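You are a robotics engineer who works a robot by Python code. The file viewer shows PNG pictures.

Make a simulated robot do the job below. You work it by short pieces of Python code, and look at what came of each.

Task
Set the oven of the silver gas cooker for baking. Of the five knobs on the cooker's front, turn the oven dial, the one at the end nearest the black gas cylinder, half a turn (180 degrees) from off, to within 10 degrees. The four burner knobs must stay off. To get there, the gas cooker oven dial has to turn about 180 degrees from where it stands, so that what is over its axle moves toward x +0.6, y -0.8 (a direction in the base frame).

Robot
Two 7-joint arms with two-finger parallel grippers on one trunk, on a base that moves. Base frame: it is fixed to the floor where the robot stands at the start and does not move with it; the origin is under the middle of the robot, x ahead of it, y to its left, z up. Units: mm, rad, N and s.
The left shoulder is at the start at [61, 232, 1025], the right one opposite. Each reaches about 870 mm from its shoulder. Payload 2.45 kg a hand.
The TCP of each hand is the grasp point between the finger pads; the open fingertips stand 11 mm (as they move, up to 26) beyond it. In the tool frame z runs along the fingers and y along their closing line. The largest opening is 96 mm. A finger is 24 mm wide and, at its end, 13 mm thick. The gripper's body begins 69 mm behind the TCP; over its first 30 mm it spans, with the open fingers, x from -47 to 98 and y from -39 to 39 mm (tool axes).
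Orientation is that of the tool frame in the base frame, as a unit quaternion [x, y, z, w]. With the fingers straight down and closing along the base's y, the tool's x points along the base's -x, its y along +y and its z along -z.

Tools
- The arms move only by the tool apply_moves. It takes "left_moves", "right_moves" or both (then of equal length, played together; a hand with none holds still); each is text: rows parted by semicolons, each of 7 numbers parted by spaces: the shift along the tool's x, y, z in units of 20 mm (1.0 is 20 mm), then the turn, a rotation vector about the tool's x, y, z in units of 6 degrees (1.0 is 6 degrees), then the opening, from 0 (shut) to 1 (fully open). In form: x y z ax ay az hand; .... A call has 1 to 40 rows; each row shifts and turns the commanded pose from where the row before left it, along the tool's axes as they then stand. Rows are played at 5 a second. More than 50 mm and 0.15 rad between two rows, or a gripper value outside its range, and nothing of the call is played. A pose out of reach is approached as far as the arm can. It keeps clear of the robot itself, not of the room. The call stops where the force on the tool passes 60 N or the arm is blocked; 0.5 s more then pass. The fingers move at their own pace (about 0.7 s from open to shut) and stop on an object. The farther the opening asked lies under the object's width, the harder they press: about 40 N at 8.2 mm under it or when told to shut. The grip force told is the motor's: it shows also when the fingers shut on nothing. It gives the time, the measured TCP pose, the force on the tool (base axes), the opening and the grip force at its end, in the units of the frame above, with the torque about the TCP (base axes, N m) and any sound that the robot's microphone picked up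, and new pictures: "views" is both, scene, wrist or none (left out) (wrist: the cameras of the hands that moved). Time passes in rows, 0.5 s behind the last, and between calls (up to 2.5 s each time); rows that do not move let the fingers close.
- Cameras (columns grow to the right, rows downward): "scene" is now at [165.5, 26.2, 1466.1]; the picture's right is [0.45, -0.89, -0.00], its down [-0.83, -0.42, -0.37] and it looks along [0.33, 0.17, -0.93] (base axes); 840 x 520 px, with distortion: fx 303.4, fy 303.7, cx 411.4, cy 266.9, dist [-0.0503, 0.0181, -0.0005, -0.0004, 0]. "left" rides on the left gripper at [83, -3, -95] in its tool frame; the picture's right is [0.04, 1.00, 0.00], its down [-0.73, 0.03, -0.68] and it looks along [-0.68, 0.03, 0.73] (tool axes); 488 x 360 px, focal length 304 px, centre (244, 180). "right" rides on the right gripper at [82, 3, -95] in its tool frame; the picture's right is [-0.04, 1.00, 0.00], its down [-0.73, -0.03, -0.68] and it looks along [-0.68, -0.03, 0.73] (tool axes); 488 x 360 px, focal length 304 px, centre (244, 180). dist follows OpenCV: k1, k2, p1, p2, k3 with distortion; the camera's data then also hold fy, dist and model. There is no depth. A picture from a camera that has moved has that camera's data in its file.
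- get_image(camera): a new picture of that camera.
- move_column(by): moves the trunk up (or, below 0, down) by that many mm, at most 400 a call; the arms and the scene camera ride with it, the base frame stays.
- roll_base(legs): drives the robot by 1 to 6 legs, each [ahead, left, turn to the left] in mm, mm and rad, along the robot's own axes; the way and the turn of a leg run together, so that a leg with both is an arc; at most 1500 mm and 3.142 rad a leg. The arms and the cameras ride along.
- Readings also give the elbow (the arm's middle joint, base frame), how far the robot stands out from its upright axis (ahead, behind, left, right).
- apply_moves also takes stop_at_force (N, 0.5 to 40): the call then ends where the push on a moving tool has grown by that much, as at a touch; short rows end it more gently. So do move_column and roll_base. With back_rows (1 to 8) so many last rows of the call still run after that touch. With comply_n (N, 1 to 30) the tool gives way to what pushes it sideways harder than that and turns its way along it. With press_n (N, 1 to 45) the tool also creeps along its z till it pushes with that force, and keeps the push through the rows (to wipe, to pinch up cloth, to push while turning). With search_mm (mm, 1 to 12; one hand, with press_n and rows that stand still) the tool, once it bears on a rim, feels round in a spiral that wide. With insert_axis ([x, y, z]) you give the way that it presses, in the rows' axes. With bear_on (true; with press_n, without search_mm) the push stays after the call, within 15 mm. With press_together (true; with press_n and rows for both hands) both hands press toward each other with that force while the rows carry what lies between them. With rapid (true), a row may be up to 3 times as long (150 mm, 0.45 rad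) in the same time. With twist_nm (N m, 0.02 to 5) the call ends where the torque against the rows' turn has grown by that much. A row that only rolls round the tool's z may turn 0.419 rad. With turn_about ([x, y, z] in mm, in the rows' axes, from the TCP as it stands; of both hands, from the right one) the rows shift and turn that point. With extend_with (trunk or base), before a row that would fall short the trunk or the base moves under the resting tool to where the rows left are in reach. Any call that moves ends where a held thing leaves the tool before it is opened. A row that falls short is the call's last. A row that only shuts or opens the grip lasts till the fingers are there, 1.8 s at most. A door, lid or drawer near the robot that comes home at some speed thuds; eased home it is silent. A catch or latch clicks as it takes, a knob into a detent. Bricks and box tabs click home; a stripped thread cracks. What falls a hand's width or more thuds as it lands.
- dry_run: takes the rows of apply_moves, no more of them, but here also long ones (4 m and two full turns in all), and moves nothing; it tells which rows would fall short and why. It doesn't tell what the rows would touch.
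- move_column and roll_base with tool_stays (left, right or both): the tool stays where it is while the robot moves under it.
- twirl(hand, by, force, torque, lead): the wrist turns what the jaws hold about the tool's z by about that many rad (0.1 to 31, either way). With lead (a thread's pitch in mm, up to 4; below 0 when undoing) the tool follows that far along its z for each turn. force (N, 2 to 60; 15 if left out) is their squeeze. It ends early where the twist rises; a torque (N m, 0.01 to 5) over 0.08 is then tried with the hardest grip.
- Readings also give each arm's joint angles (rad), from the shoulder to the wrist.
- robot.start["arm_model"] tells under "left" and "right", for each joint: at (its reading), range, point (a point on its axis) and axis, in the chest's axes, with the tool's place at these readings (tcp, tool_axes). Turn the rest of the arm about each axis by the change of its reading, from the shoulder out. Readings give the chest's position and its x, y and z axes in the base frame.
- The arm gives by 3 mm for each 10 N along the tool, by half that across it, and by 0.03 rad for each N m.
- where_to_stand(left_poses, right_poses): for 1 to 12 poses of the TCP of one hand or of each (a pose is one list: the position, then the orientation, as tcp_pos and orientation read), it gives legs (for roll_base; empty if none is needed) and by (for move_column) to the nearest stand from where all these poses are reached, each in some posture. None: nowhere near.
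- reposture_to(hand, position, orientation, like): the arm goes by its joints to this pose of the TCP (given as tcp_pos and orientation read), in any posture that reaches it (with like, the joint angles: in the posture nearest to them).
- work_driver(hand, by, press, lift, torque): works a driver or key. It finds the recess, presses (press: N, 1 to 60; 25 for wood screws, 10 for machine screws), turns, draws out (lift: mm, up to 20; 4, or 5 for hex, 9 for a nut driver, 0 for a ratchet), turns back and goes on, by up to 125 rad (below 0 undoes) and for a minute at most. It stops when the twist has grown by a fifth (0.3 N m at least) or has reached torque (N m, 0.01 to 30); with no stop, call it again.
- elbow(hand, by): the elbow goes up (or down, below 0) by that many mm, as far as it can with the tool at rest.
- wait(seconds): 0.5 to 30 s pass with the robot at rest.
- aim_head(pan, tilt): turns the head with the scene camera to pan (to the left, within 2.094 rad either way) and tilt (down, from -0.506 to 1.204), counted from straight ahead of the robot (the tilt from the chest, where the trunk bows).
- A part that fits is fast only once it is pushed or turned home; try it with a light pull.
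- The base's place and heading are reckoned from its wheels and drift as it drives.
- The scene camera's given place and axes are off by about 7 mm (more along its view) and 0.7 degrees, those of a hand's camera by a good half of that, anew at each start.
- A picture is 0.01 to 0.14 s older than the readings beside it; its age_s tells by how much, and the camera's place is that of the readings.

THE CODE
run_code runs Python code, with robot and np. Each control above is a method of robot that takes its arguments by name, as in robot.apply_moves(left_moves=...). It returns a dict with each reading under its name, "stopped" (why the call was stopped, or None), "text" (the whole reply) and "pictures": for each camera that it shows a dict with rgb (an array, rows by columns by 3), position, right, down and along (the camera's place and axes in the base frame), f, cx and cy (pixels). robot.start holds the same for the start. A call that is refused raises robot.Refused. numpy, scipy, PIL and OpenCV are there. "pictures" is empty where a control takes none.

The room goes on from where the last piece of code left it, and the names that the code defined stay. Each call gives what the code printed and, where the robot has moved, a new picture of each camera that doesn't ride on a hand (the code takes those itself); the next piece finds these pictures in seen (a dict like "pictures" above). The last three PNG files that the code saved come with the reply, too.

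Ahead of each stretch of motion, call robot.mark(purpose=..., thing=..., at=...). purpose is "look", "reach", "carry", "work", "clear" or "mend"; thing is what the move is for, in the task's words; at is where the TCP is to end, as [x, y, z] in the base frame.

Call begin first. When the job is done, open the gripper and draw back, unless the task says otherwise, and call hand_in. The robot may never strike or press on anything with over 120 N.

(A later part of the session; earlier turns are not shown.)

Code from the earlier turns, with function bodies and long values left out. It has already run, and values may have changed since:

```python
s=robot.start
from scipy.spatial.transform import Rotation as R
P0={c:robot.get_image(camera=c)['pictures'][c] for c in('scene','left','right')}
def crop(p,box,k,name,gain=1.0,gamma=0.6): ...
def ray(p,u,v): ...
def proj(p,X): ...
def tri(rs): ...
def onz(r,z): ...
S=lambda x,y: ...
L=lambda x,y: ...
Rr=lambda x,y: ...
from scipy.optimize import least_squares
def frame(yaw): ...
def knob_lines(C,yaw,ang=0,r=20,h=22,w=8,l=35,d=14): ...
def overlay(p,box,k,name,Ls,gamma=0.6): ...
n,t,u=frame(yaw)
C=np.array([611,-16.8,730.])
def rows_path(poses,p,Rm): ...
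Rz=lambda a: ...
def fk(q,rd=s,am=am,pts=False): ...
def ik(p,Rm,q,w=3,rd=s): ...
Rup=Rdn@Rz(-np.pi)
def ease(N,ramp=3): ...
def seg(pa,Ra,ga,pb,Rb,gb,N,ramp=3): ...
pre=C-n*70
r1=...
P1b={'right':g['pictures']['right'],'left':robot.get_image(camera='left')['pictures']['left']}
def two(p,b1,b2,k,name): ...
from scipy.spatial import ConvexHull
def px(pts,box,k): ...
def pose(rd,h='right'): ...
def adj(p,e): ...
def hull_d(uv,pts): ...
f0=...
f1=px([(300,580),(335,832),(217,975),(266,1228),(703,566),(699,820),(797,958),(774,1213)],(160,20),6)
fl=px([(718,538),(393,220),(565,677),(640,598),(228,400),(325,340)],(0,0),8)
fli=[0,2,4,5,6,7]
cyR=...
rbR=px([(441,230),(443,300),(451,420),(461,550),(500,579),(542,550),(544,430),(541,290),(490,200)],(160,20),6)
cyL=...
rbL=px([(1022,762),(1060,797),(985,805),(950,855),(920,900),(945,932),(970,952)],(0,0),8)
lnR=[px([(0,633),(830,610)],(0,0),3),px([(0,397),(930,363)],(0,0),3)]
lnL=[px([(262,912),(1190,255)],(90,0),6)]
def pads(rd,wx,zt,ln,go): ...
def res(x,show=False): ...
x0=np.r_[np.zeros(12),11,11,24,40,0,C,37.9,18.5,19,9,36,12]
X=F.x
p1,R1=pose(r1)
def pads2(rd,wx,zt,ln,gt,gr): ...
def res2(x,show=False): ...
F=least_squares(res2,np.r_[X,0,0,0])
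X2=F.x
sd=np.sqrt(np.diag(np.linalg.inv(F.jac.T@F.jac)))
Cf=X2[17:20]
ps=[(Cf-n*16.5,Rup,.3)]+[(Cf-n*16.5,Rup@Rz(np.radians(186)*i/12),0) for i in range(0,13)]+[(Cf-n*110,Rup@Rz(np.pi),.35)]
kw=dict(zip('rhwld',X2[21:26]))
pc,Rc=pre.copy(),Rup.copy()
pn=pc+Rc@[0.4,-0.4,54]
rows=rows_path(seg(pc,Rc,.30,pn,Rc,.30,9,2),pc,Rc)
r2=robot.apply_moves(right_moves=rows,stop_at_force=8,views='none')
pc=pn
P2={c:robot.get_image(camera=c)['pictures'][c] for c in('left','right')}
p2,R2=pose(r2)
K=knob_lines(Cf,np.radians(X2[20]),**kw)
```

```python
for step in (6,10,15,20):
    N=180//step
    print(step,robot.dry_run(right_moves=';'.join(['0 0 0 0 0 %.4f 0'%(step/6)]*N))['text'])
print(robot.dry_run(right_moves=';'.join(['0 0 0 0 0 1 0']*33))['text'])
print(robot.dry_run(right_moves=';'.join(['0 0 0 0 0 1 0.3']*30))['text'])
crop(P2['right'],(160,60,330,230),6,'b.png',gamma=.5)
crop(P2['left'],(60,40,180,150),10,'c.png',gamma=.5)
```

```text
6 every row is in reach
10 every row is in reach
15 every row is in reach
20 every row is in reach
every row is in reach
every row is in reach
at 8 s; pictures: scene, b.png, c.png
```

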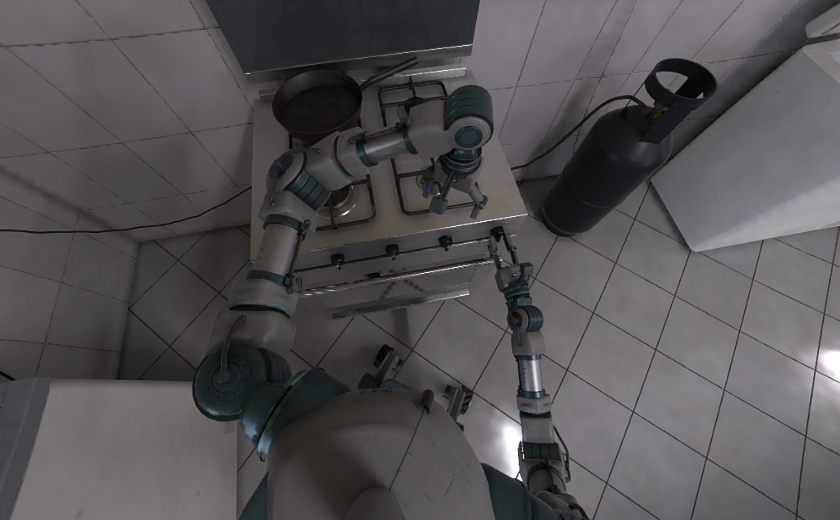

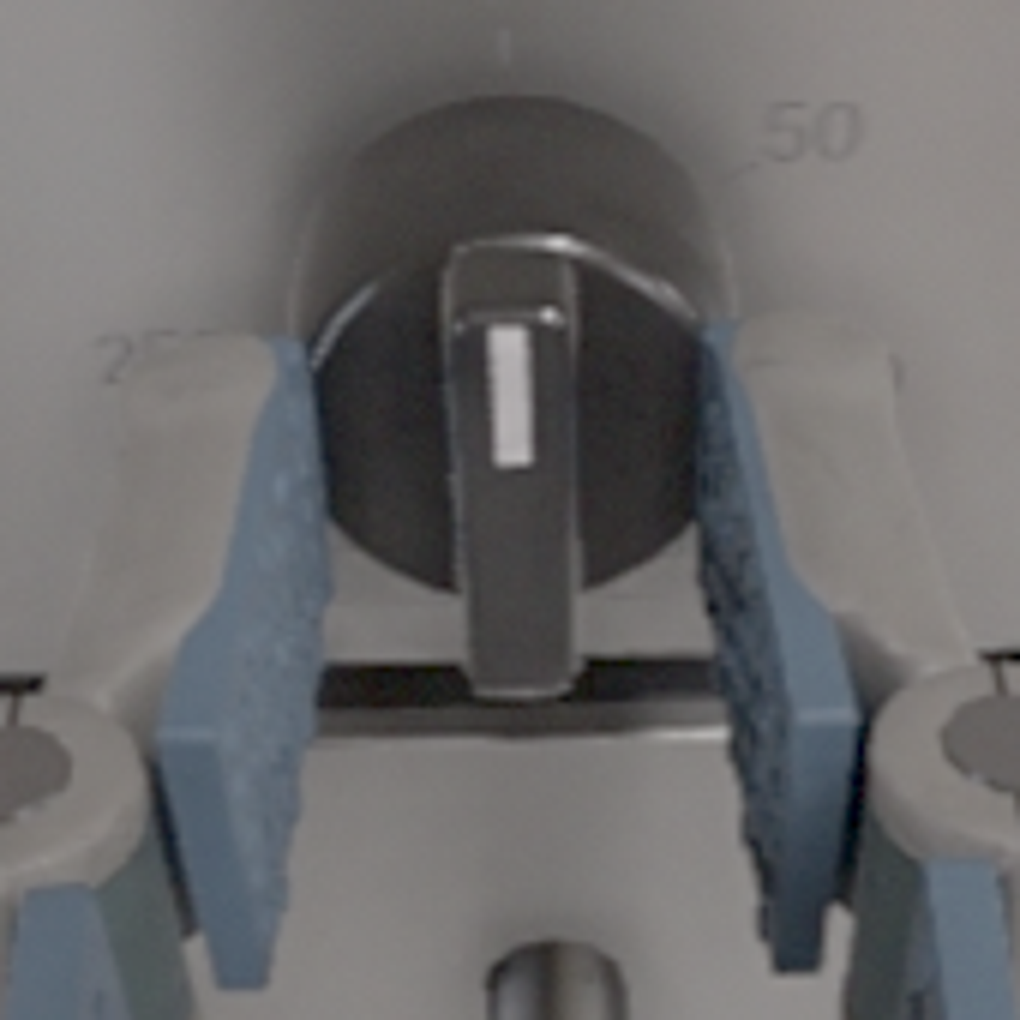

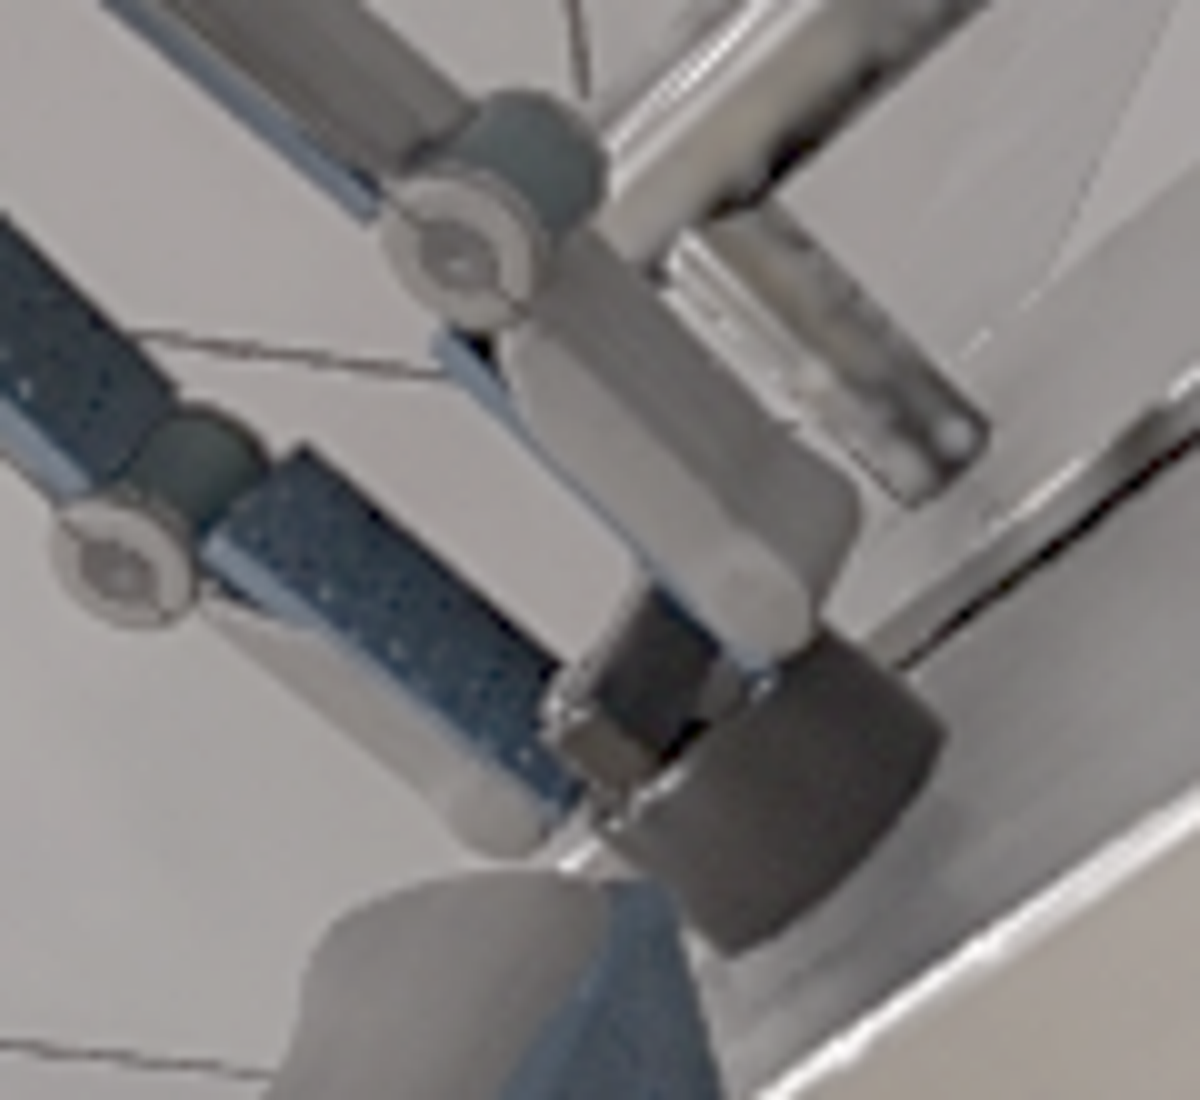

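```python
robot.mark(purpose='reach',thing='oven dial',at=[597.0,-26.1,733.3])
r3=robot.apply_moves(right_moves='0.09 0.02 0 0 0 0 0.2;0 0 0 0 0 0 0',views='none');print(r3['text'])
P3={c:robot.get_image(camera=c)['pictures'][c] for c in('left','right')}
p3,R3=pose(r3);print('in tool',R3.T@(Cf-p3),R3.T@n,R3.T@u)
crop(P3['right'],(160,60,330,230),6,'b.png',gamma=.5)
crop(P3['left'],(60,40,180,150),10,'c.png',gamma=.5)
print(robot.dry_run(right_moves=';'.join(['0 0 0 0 0 1.5 0']*20))['text'])
```

```text
clock: 8.9
left_tcp_pos: [521.6, 116.9, 941.3]
left_orientation: [0.0, 1.0, 0.001, -0.001]
left_wrist_force: [-0.6, -0.2, 0.3]
left_ft_torque: [-0.03, 0.0, 0.01]
left_finger_gap: 95.9
left_grip_force: 0.2
left_joint angles: [1.696, 0.483, -1.098, 1.677, 1.548, -2.014, 1.171]
left_elbow: [379.0, 369.0, 1016.8]
right_tcp_pos: [596.2, -26.0, 733.9]
right_orientation: [0.67, 0.23, 0.667, -0.232]
right_wrist_force: [-2.6, 0.2, -0.2]
right_ft_torque: [-0.03, 0.0, 0.03]
right_finger_gap: 9.1
right_grip_force: 40.5
right_joint angles: [0.394, 0.253, -0.494, 1.731, -2.238, 0.246, -0.567]
right_elbow: [150.9, -304.9, 701.1]
right joints allow a turn about the tool's z of: [2.443, -3.142]
trunk travel left (down, up): [-196.0, 371.0]
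robot x, y, heading: [-4.3, 0.9, 0.001]
stands out: [628.0, 295.0, 446.0, 375.0]
chest position: [46.5, -0.3, 1025.8]
chest axes: [[0.9797, 0.0, -0.2007], [0.0, 1.0, -0.0003], [0.2007, 0.0003, 0.9797]]
head pan, tilt: [0.469, 1.185]
in tool [-1.18  0.95 16.68] [0. 0. 1.] [ 1. -0. -0.]
every row is in reach
at 9 s; pictures: scene, b.png, c.png
```

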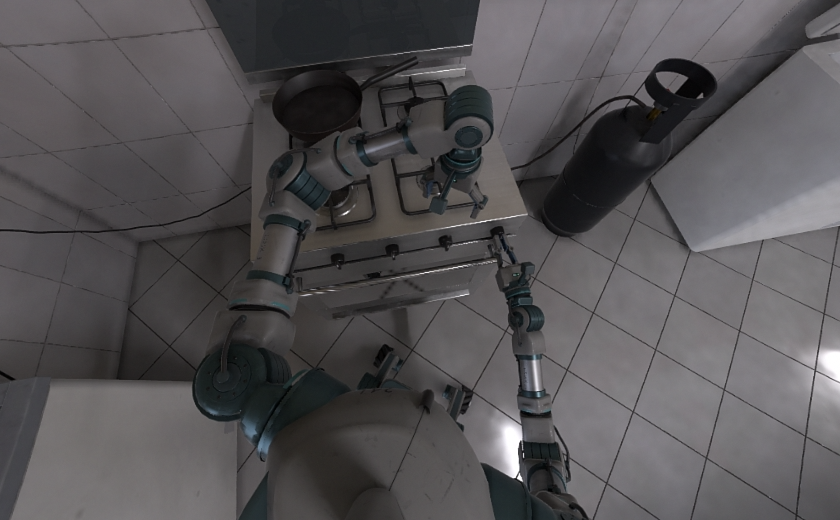

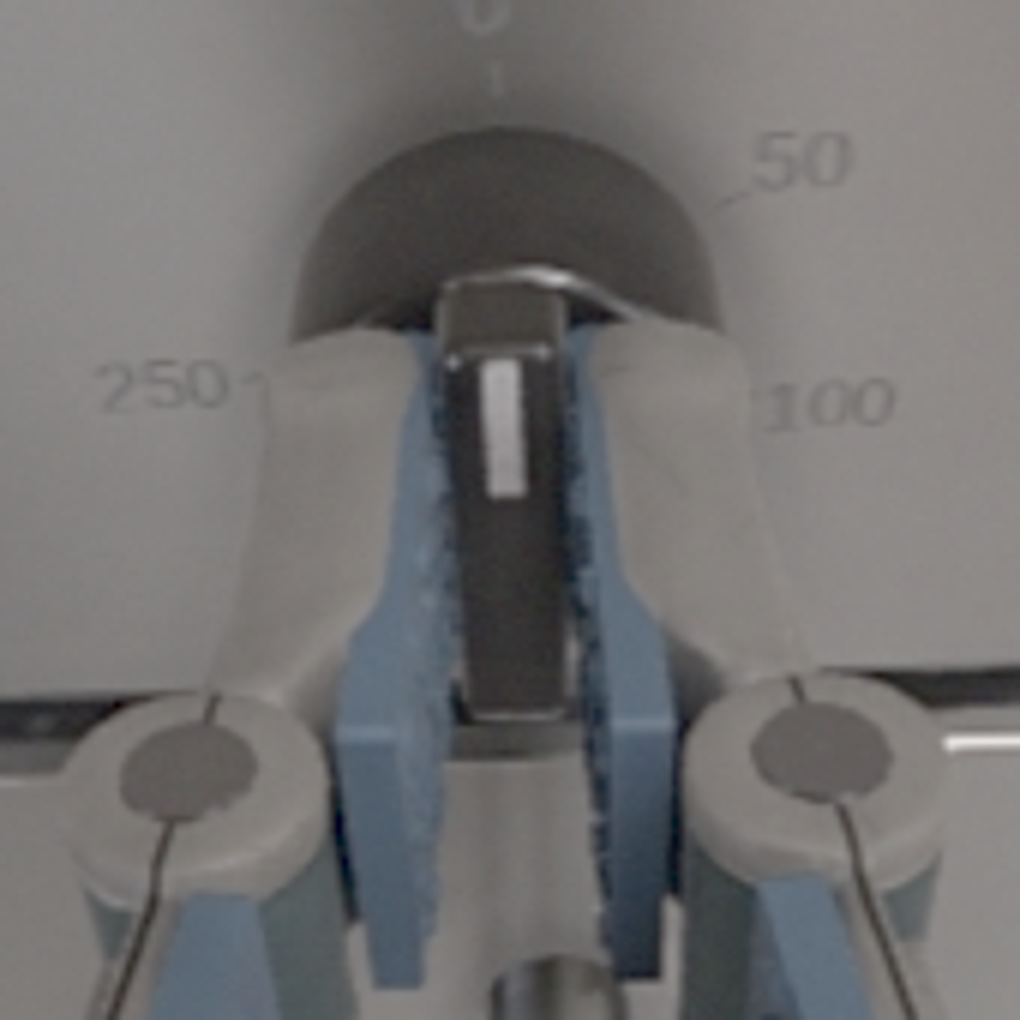

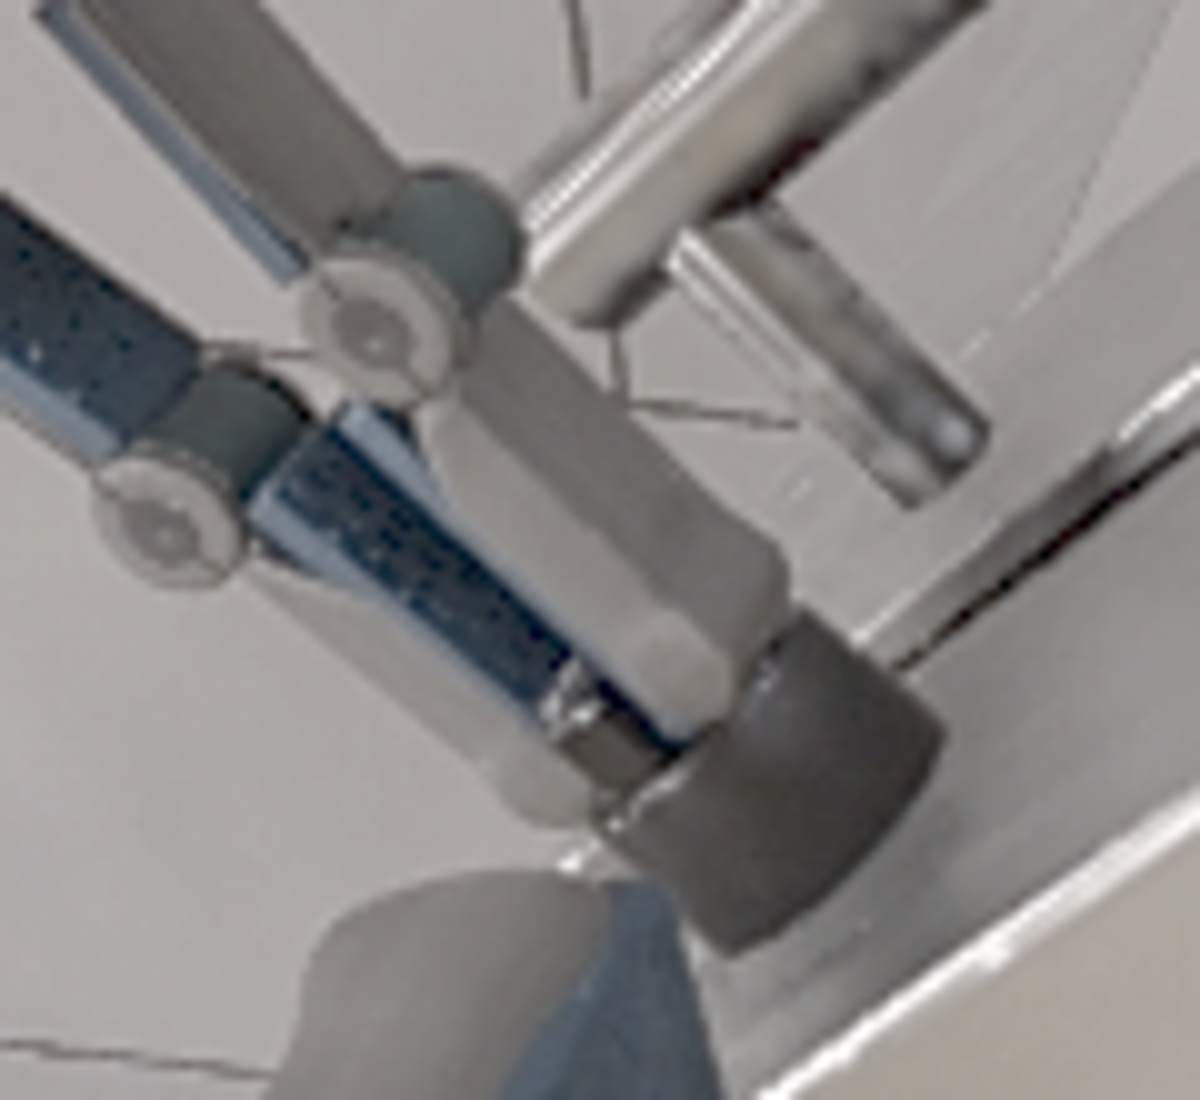

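```python
k=np.diff(np.r_[0,ease(25,3)])*180/6
rows=';'.join('0 0 0 0 0 %.4f 0'%a for a in k)
d=robot.dry_run(right_moves=rows);print(d['text'])
if 'every row' in d['text']:
    robot.mark(purpose='work',thing='oven dial',at=[float(x) for x in p3])
    r4=robot.apply_moves(right_moves=rows,twist_nm=0.6,views='none');print(r4['text'])
    P4={c:robot.get_image(camera=c)['pictures'][c] for c in('left','right')}
    p4,R4=pose(r4);print('turn',np.degrees(R.from_matrix(R3.T@R4).as_rotvec()),np.degrees(np.arctan2(R4[:,0]@t,R4[:,0]@u))%360,p4-p3)
    crop(P4['right'],(0,0,488,360),3,'b.png',gamma=.5)
    crop(P4['left'],(60,40,180,150),10,'c.png',gamma=.5)
```

```text
every row is in reach
clock: 14.2
left_tcp_pos: [523.2, 115.9, 939.8]
left_orientation: [0.0, 1.0, 0.001, -0.002]
left_wrist_force: [0.2, 0.4, 0.2]
left_ft_torque: [0.03, -0.03, 0.0]
left_finger_gap: 95.9
left_grip_force: 0.1
left_joint angles: [1.698, 0.483, -1.098, 1.677, 1.548, -2.014, 1.173]
left_elbow: [379.5, 366.3, 1016.4]
right_tcp_pos: [597.1, -25.8, 732.9]
right_orientation: [-0.232, 0.672, 0.228, 0.665]
right_wrist_force: [2.0, 0.0, -7.2]
right_ft_torque: [0.09, -0.18, -0.01]
right_finger_gap: 9.1
right_grip_force: 39.8
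right_joint angles: [0.267, -0.182, -0.061, 1.735, -2.075, 0.672, 1.967]
right_elbow: [117.4, -168.0, 689.2]
right joints allow a turn about the tool's z of: [0.698, -6.283]
trunk travel left (down, up): [-196.0, 371.0]
robot x, y, heading: [-4.3, 0.9, 0.001]
stands out: [628.0, 294.0, 447.0, 296.0]
chest position: [47.2, -0.3, 1027.6]
chest axes: [[0.9794, -0.0002, -0.202], [0.0, 1.0, -0.0011], [0.202, 0.0011, 0.9794]]
head pan, tilt: [0.469, 1.185]
turn [ -0.73   0.24 179.64] 179.87721406662172 [ 0.9  0.2 -1. ]
at 14 s; pictures: scene, b.png, c.png
```

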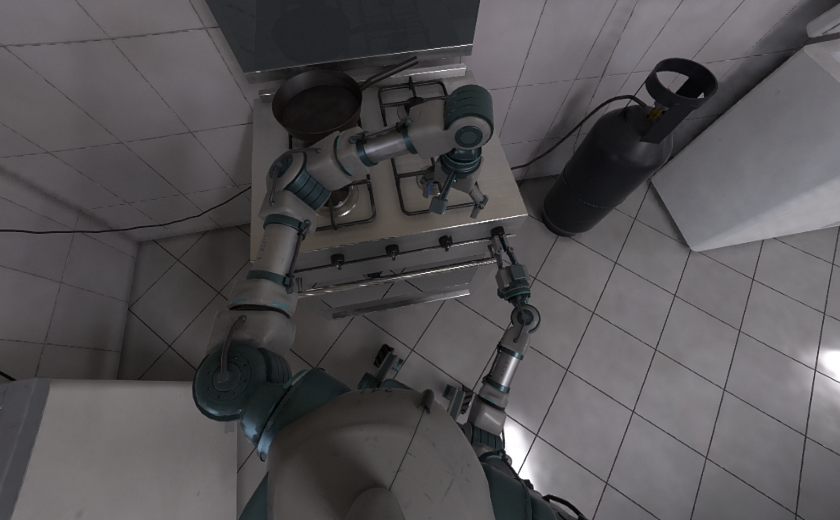

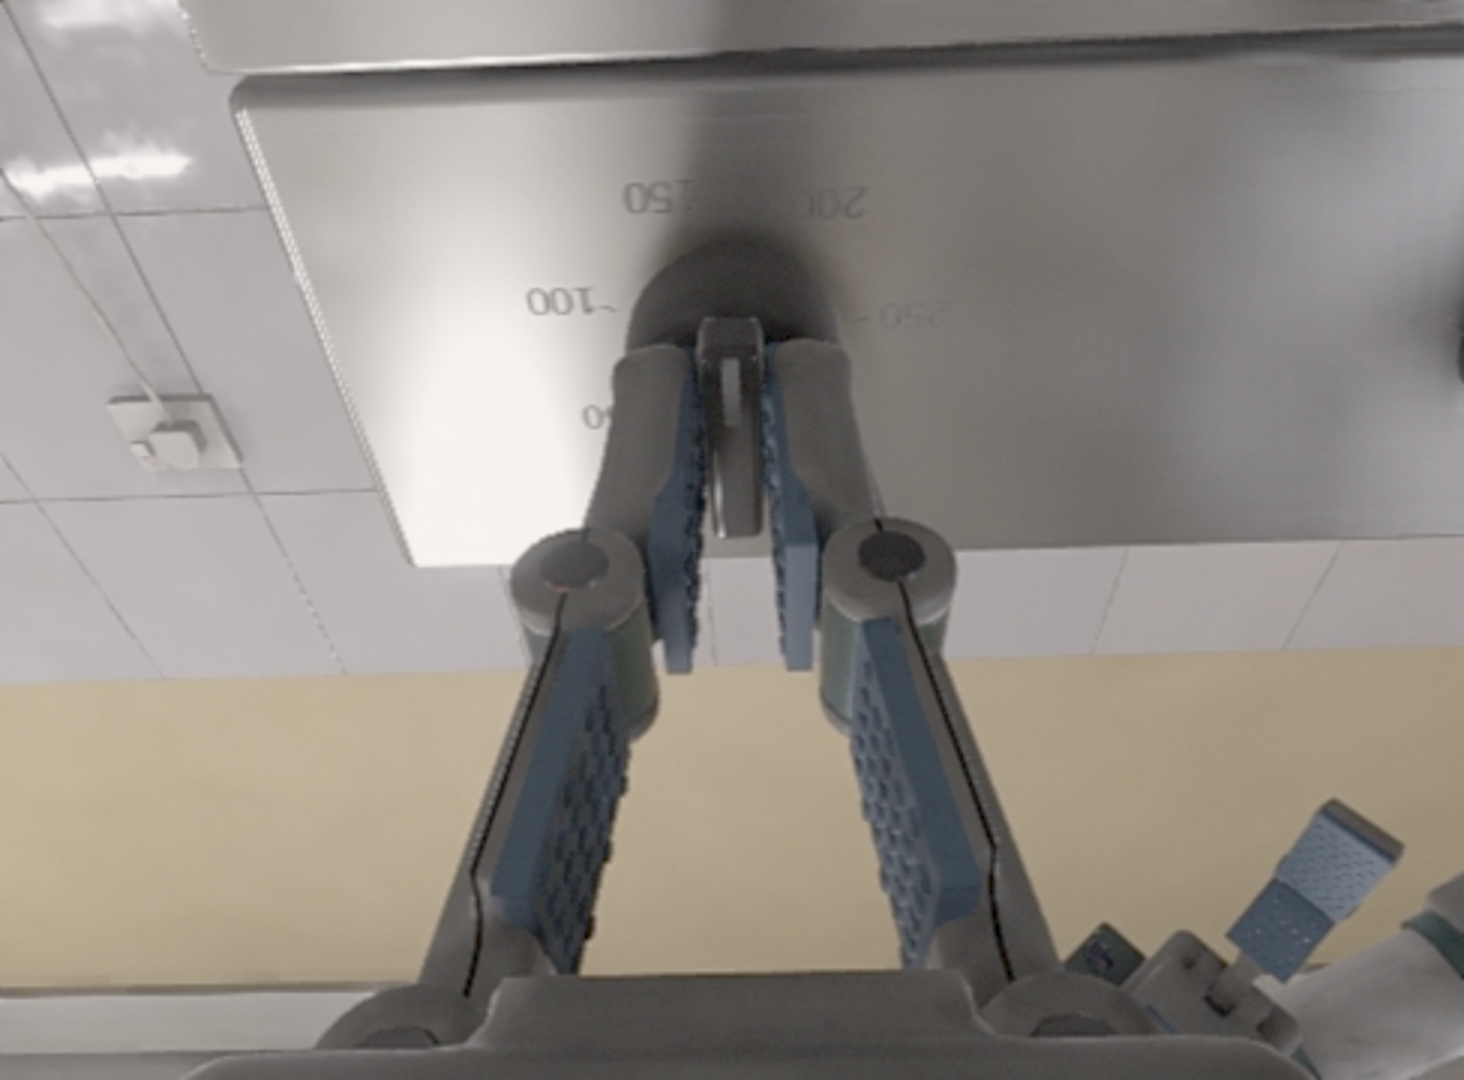

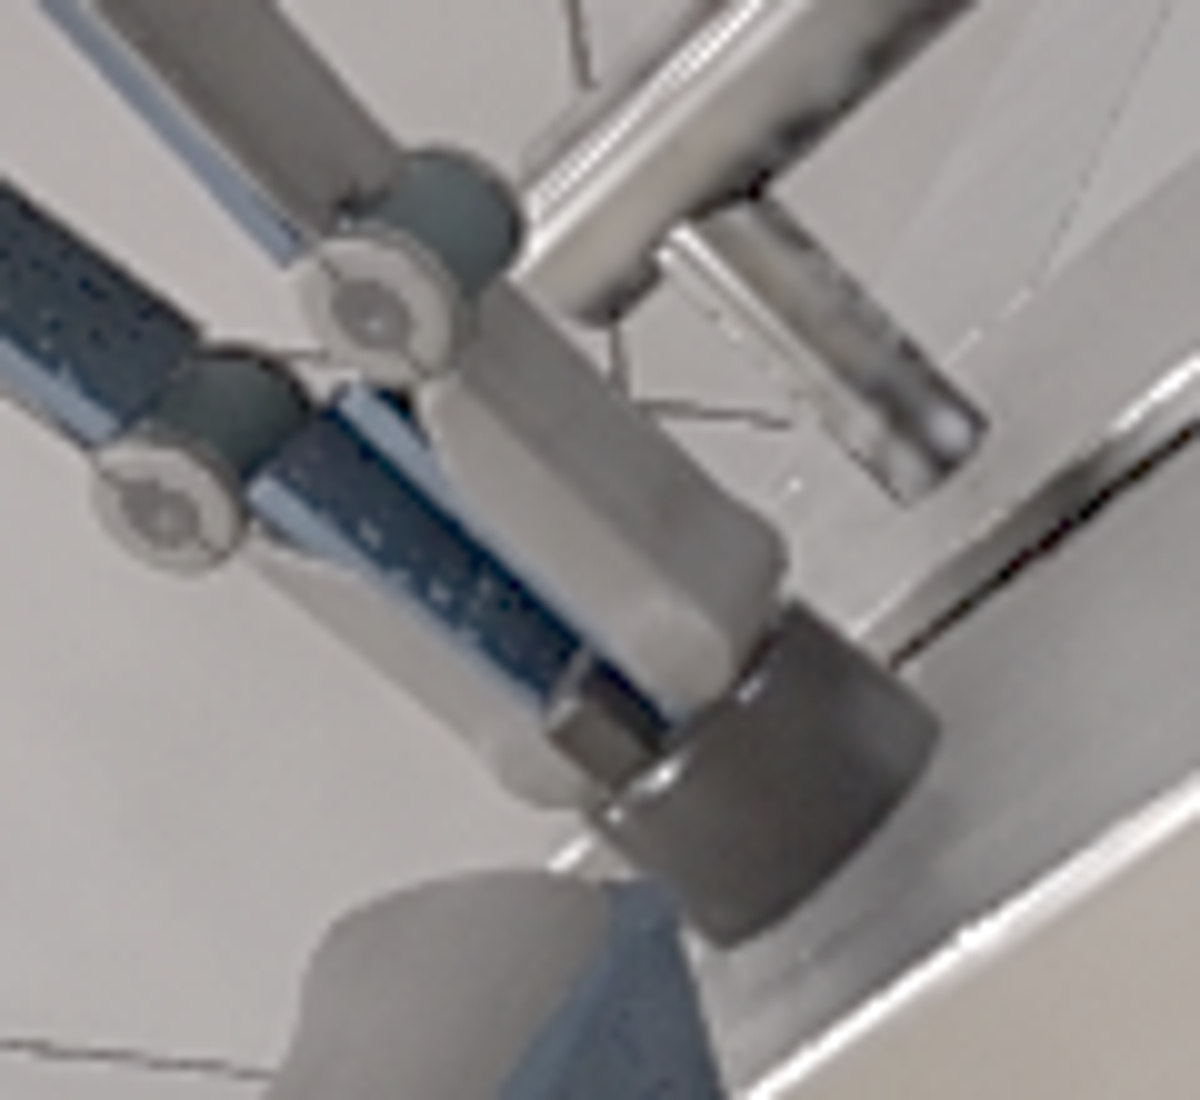

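```python
e=ease(8,2);k=np.diff(np.r_[0,e])
rows='0 0 0 0 0 0 0.32;'+';'.join('0 0 %.4f 0 0 0 %.3f'%(-a*90/20,0.32+0.68*b) for a,b in zip(k,e))
d=robot.dry_run(right_moves=rows);print(d['text'])
if 'every row' in d['text']:
    robot.mark(purpose='clear',thing='oven dial',at=[float(x) for x in p4-n*90])
    r5=robot.apply_moves(right_moves=rows,views='none');print(r5['text'])
    P5={c:robot.get_image(camera=c)['pictures'][c] for c in('left','right','scene')}
    crop(P5['right'],(0,0,488,360),3,'b.png',gamma=.6)
    crop(P5['left'],(0,0,488,360),2,'c.png',gamma=.6)
    crop(P5['scene'],(250,190,560,330),5,'a.png',gamma=.6)
```

```text
every row is in reach
clock: 17.6
left_tcp_pos: [521.7, 117.9, 940.8]
left_orientation: [0.0, 1.0, 0.001, -0.001]
left_wrist_force: [-0.9, 0.4, 0.2]
left_ft_torque: [0.0, -0.01, -0.02]
left_finger_gap: 95.9
left_grip_force: 0.1
left_joint angles: [1.696, 0.483, -1.098, 1.674, 1.546, -2.014, 1.169]
left_elbow: [376.2, 367.9, 1016.4]
right_tcp_pos: [523.9, -79.5, 735.9]
right_orientation: [-0.231, 0.669, 0.231, 0.668]
right_wrist_force: [-0.1, -0.1, -0.2]
right_ft_torque: [-0.02, 0.0, -0.03]
right_finger_gap: 95.6
right_grip_force: 0.0
right_joint angles: [0.063, -0.094, -0.003, 1.979, -1.976, 0.744, 1.979]
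right_elbow: [45.0, -200.6, 684.2]
right joints allow a turn about the tool's z of: [1.047, -6.283]
trunk travel left (down, up): [-196.0, 371.0]
robot x, y, heading: [-4.3, 0.9, 0.001]
stands out: [571.0, 295.0, 446.0, 293.0]
chest position: [46.1, 0.7, 1027.0]
chest axes: [[0.9798, -0.0001, -0.1999], [0.0, 1.0, -0.0006], [0.1999, 0.0006, 0.9798]]
head pan, tilt: [0.469, 1.185]
at 18 s; pictures: scene, b.png, c.png, a.png
```

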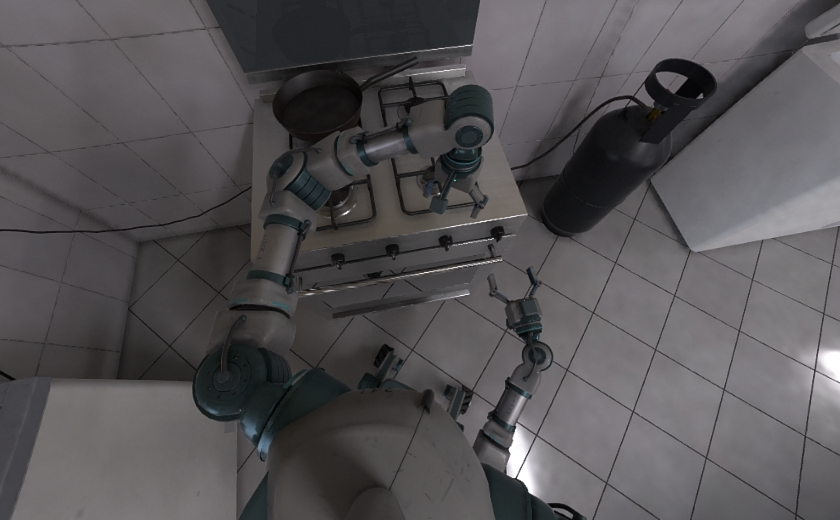

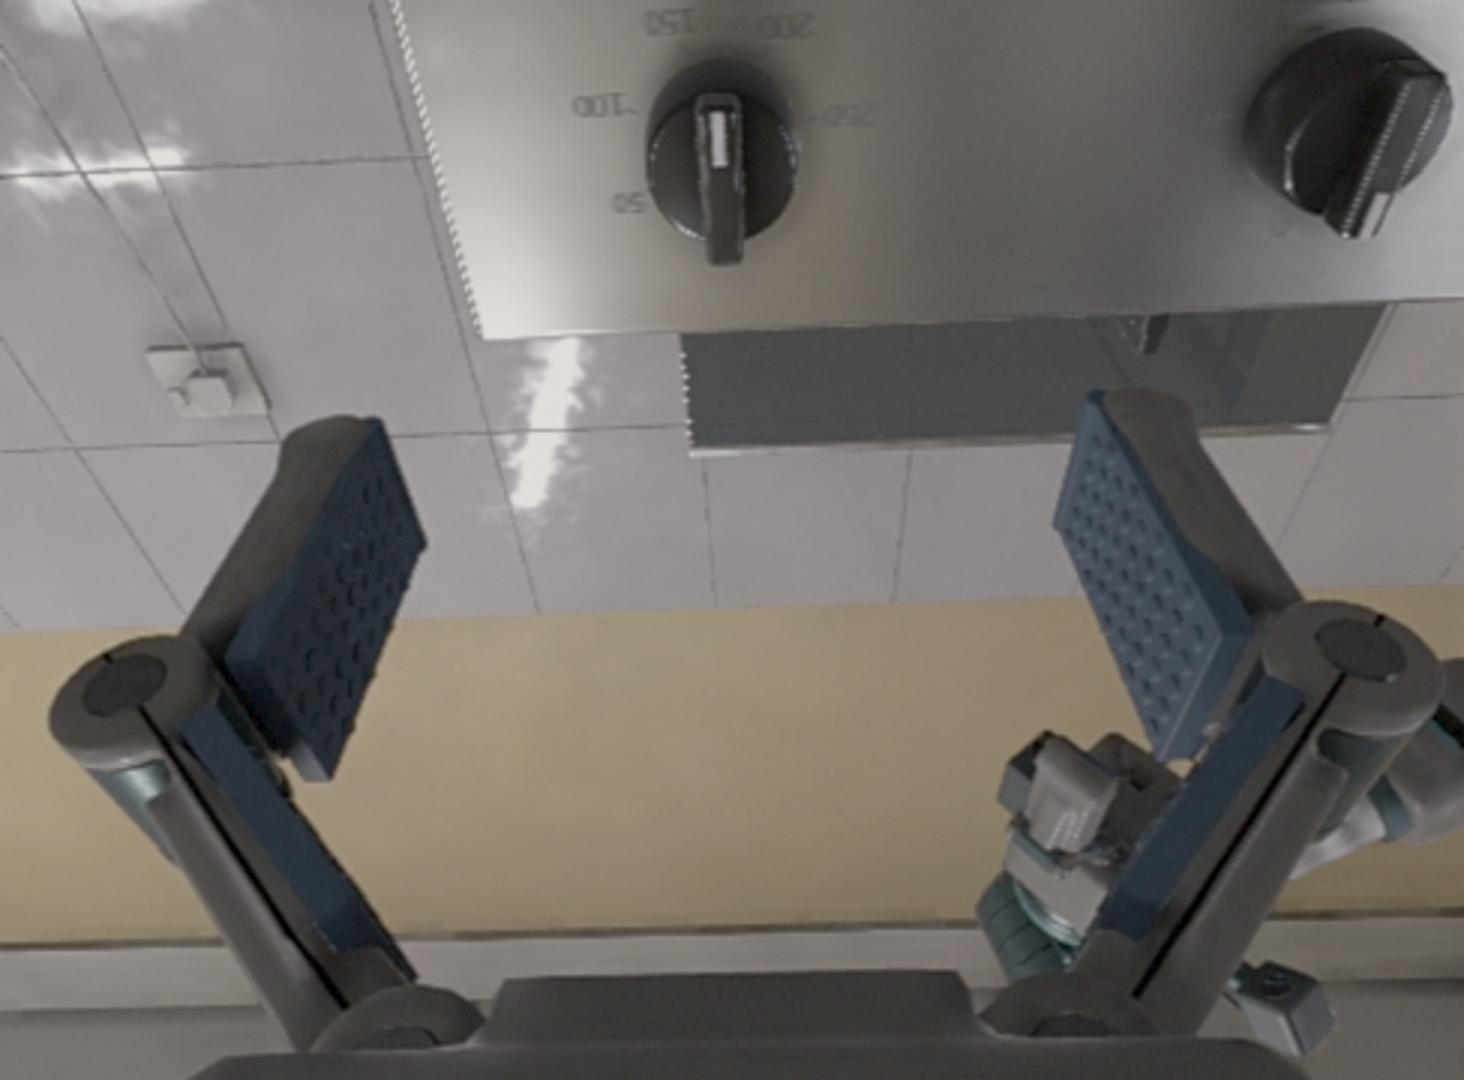

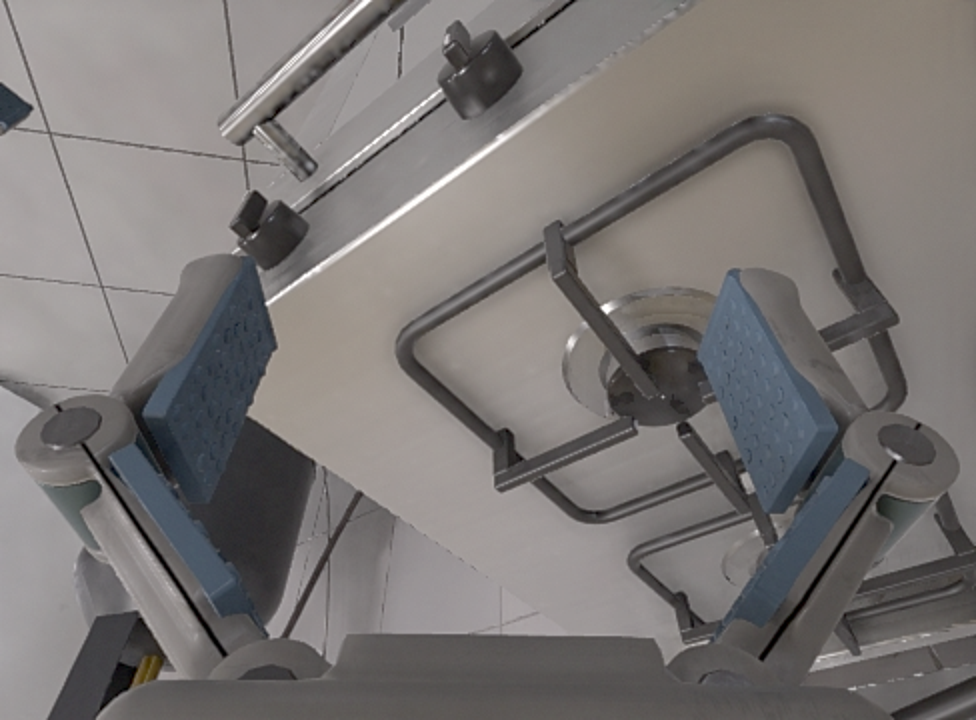

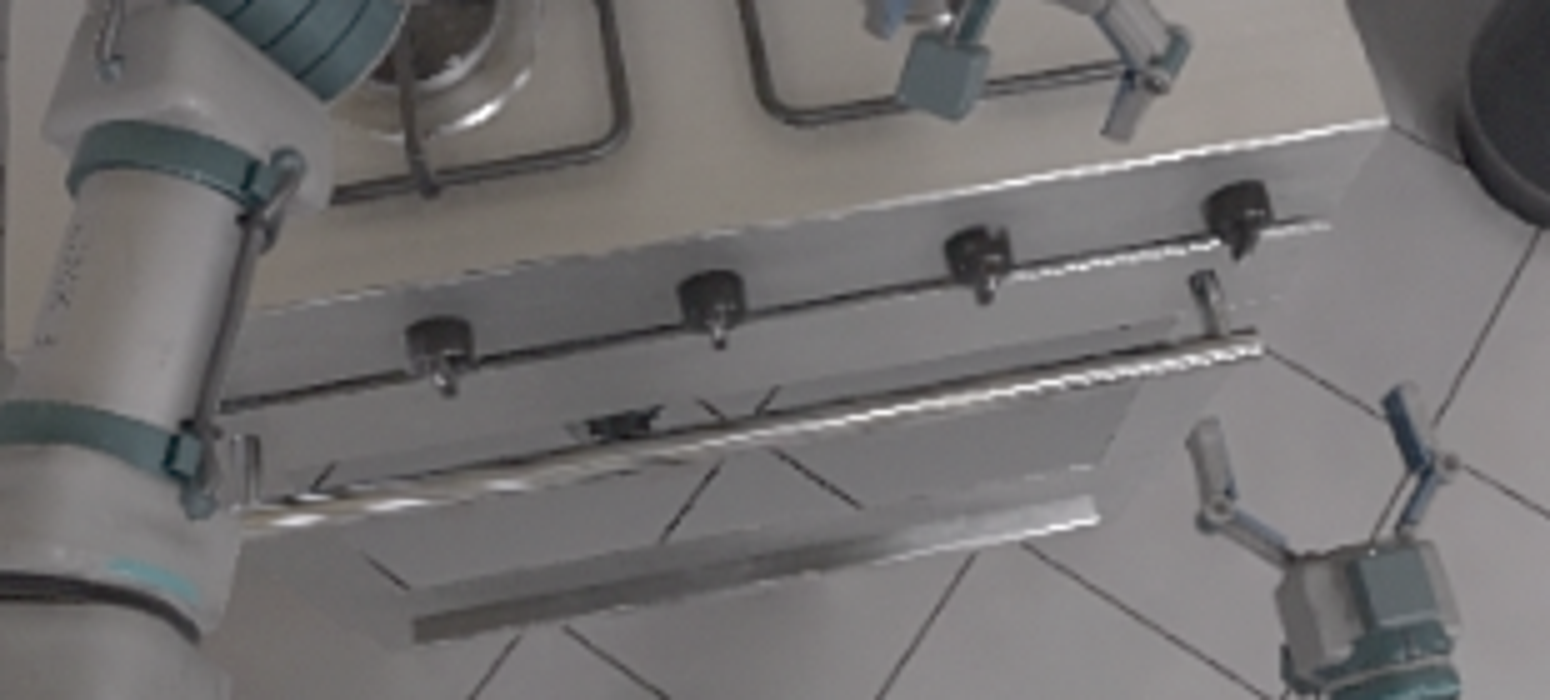

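```python
c=adj(P5['right'],X2[:6])
def onplane(uv):
    o,d=ray(c,*uv);return o+d*((Cf-o)@n)/(d@n)
a,b=[onplane(x) for x in px([(718.5,113),(725.5,262)],(0,0),3)]
v=a-b;print('dial angle from off',np.degrees(np.arctan2(v@t,v@u))%360,np.linalg.norm(v))
```

```text
dial angle from off 179.98227487198065 33.10677251041615
at 18 s; pictures: none, as the robot has not moved
```

Request:
hand_in()

```text
Handed in.
```

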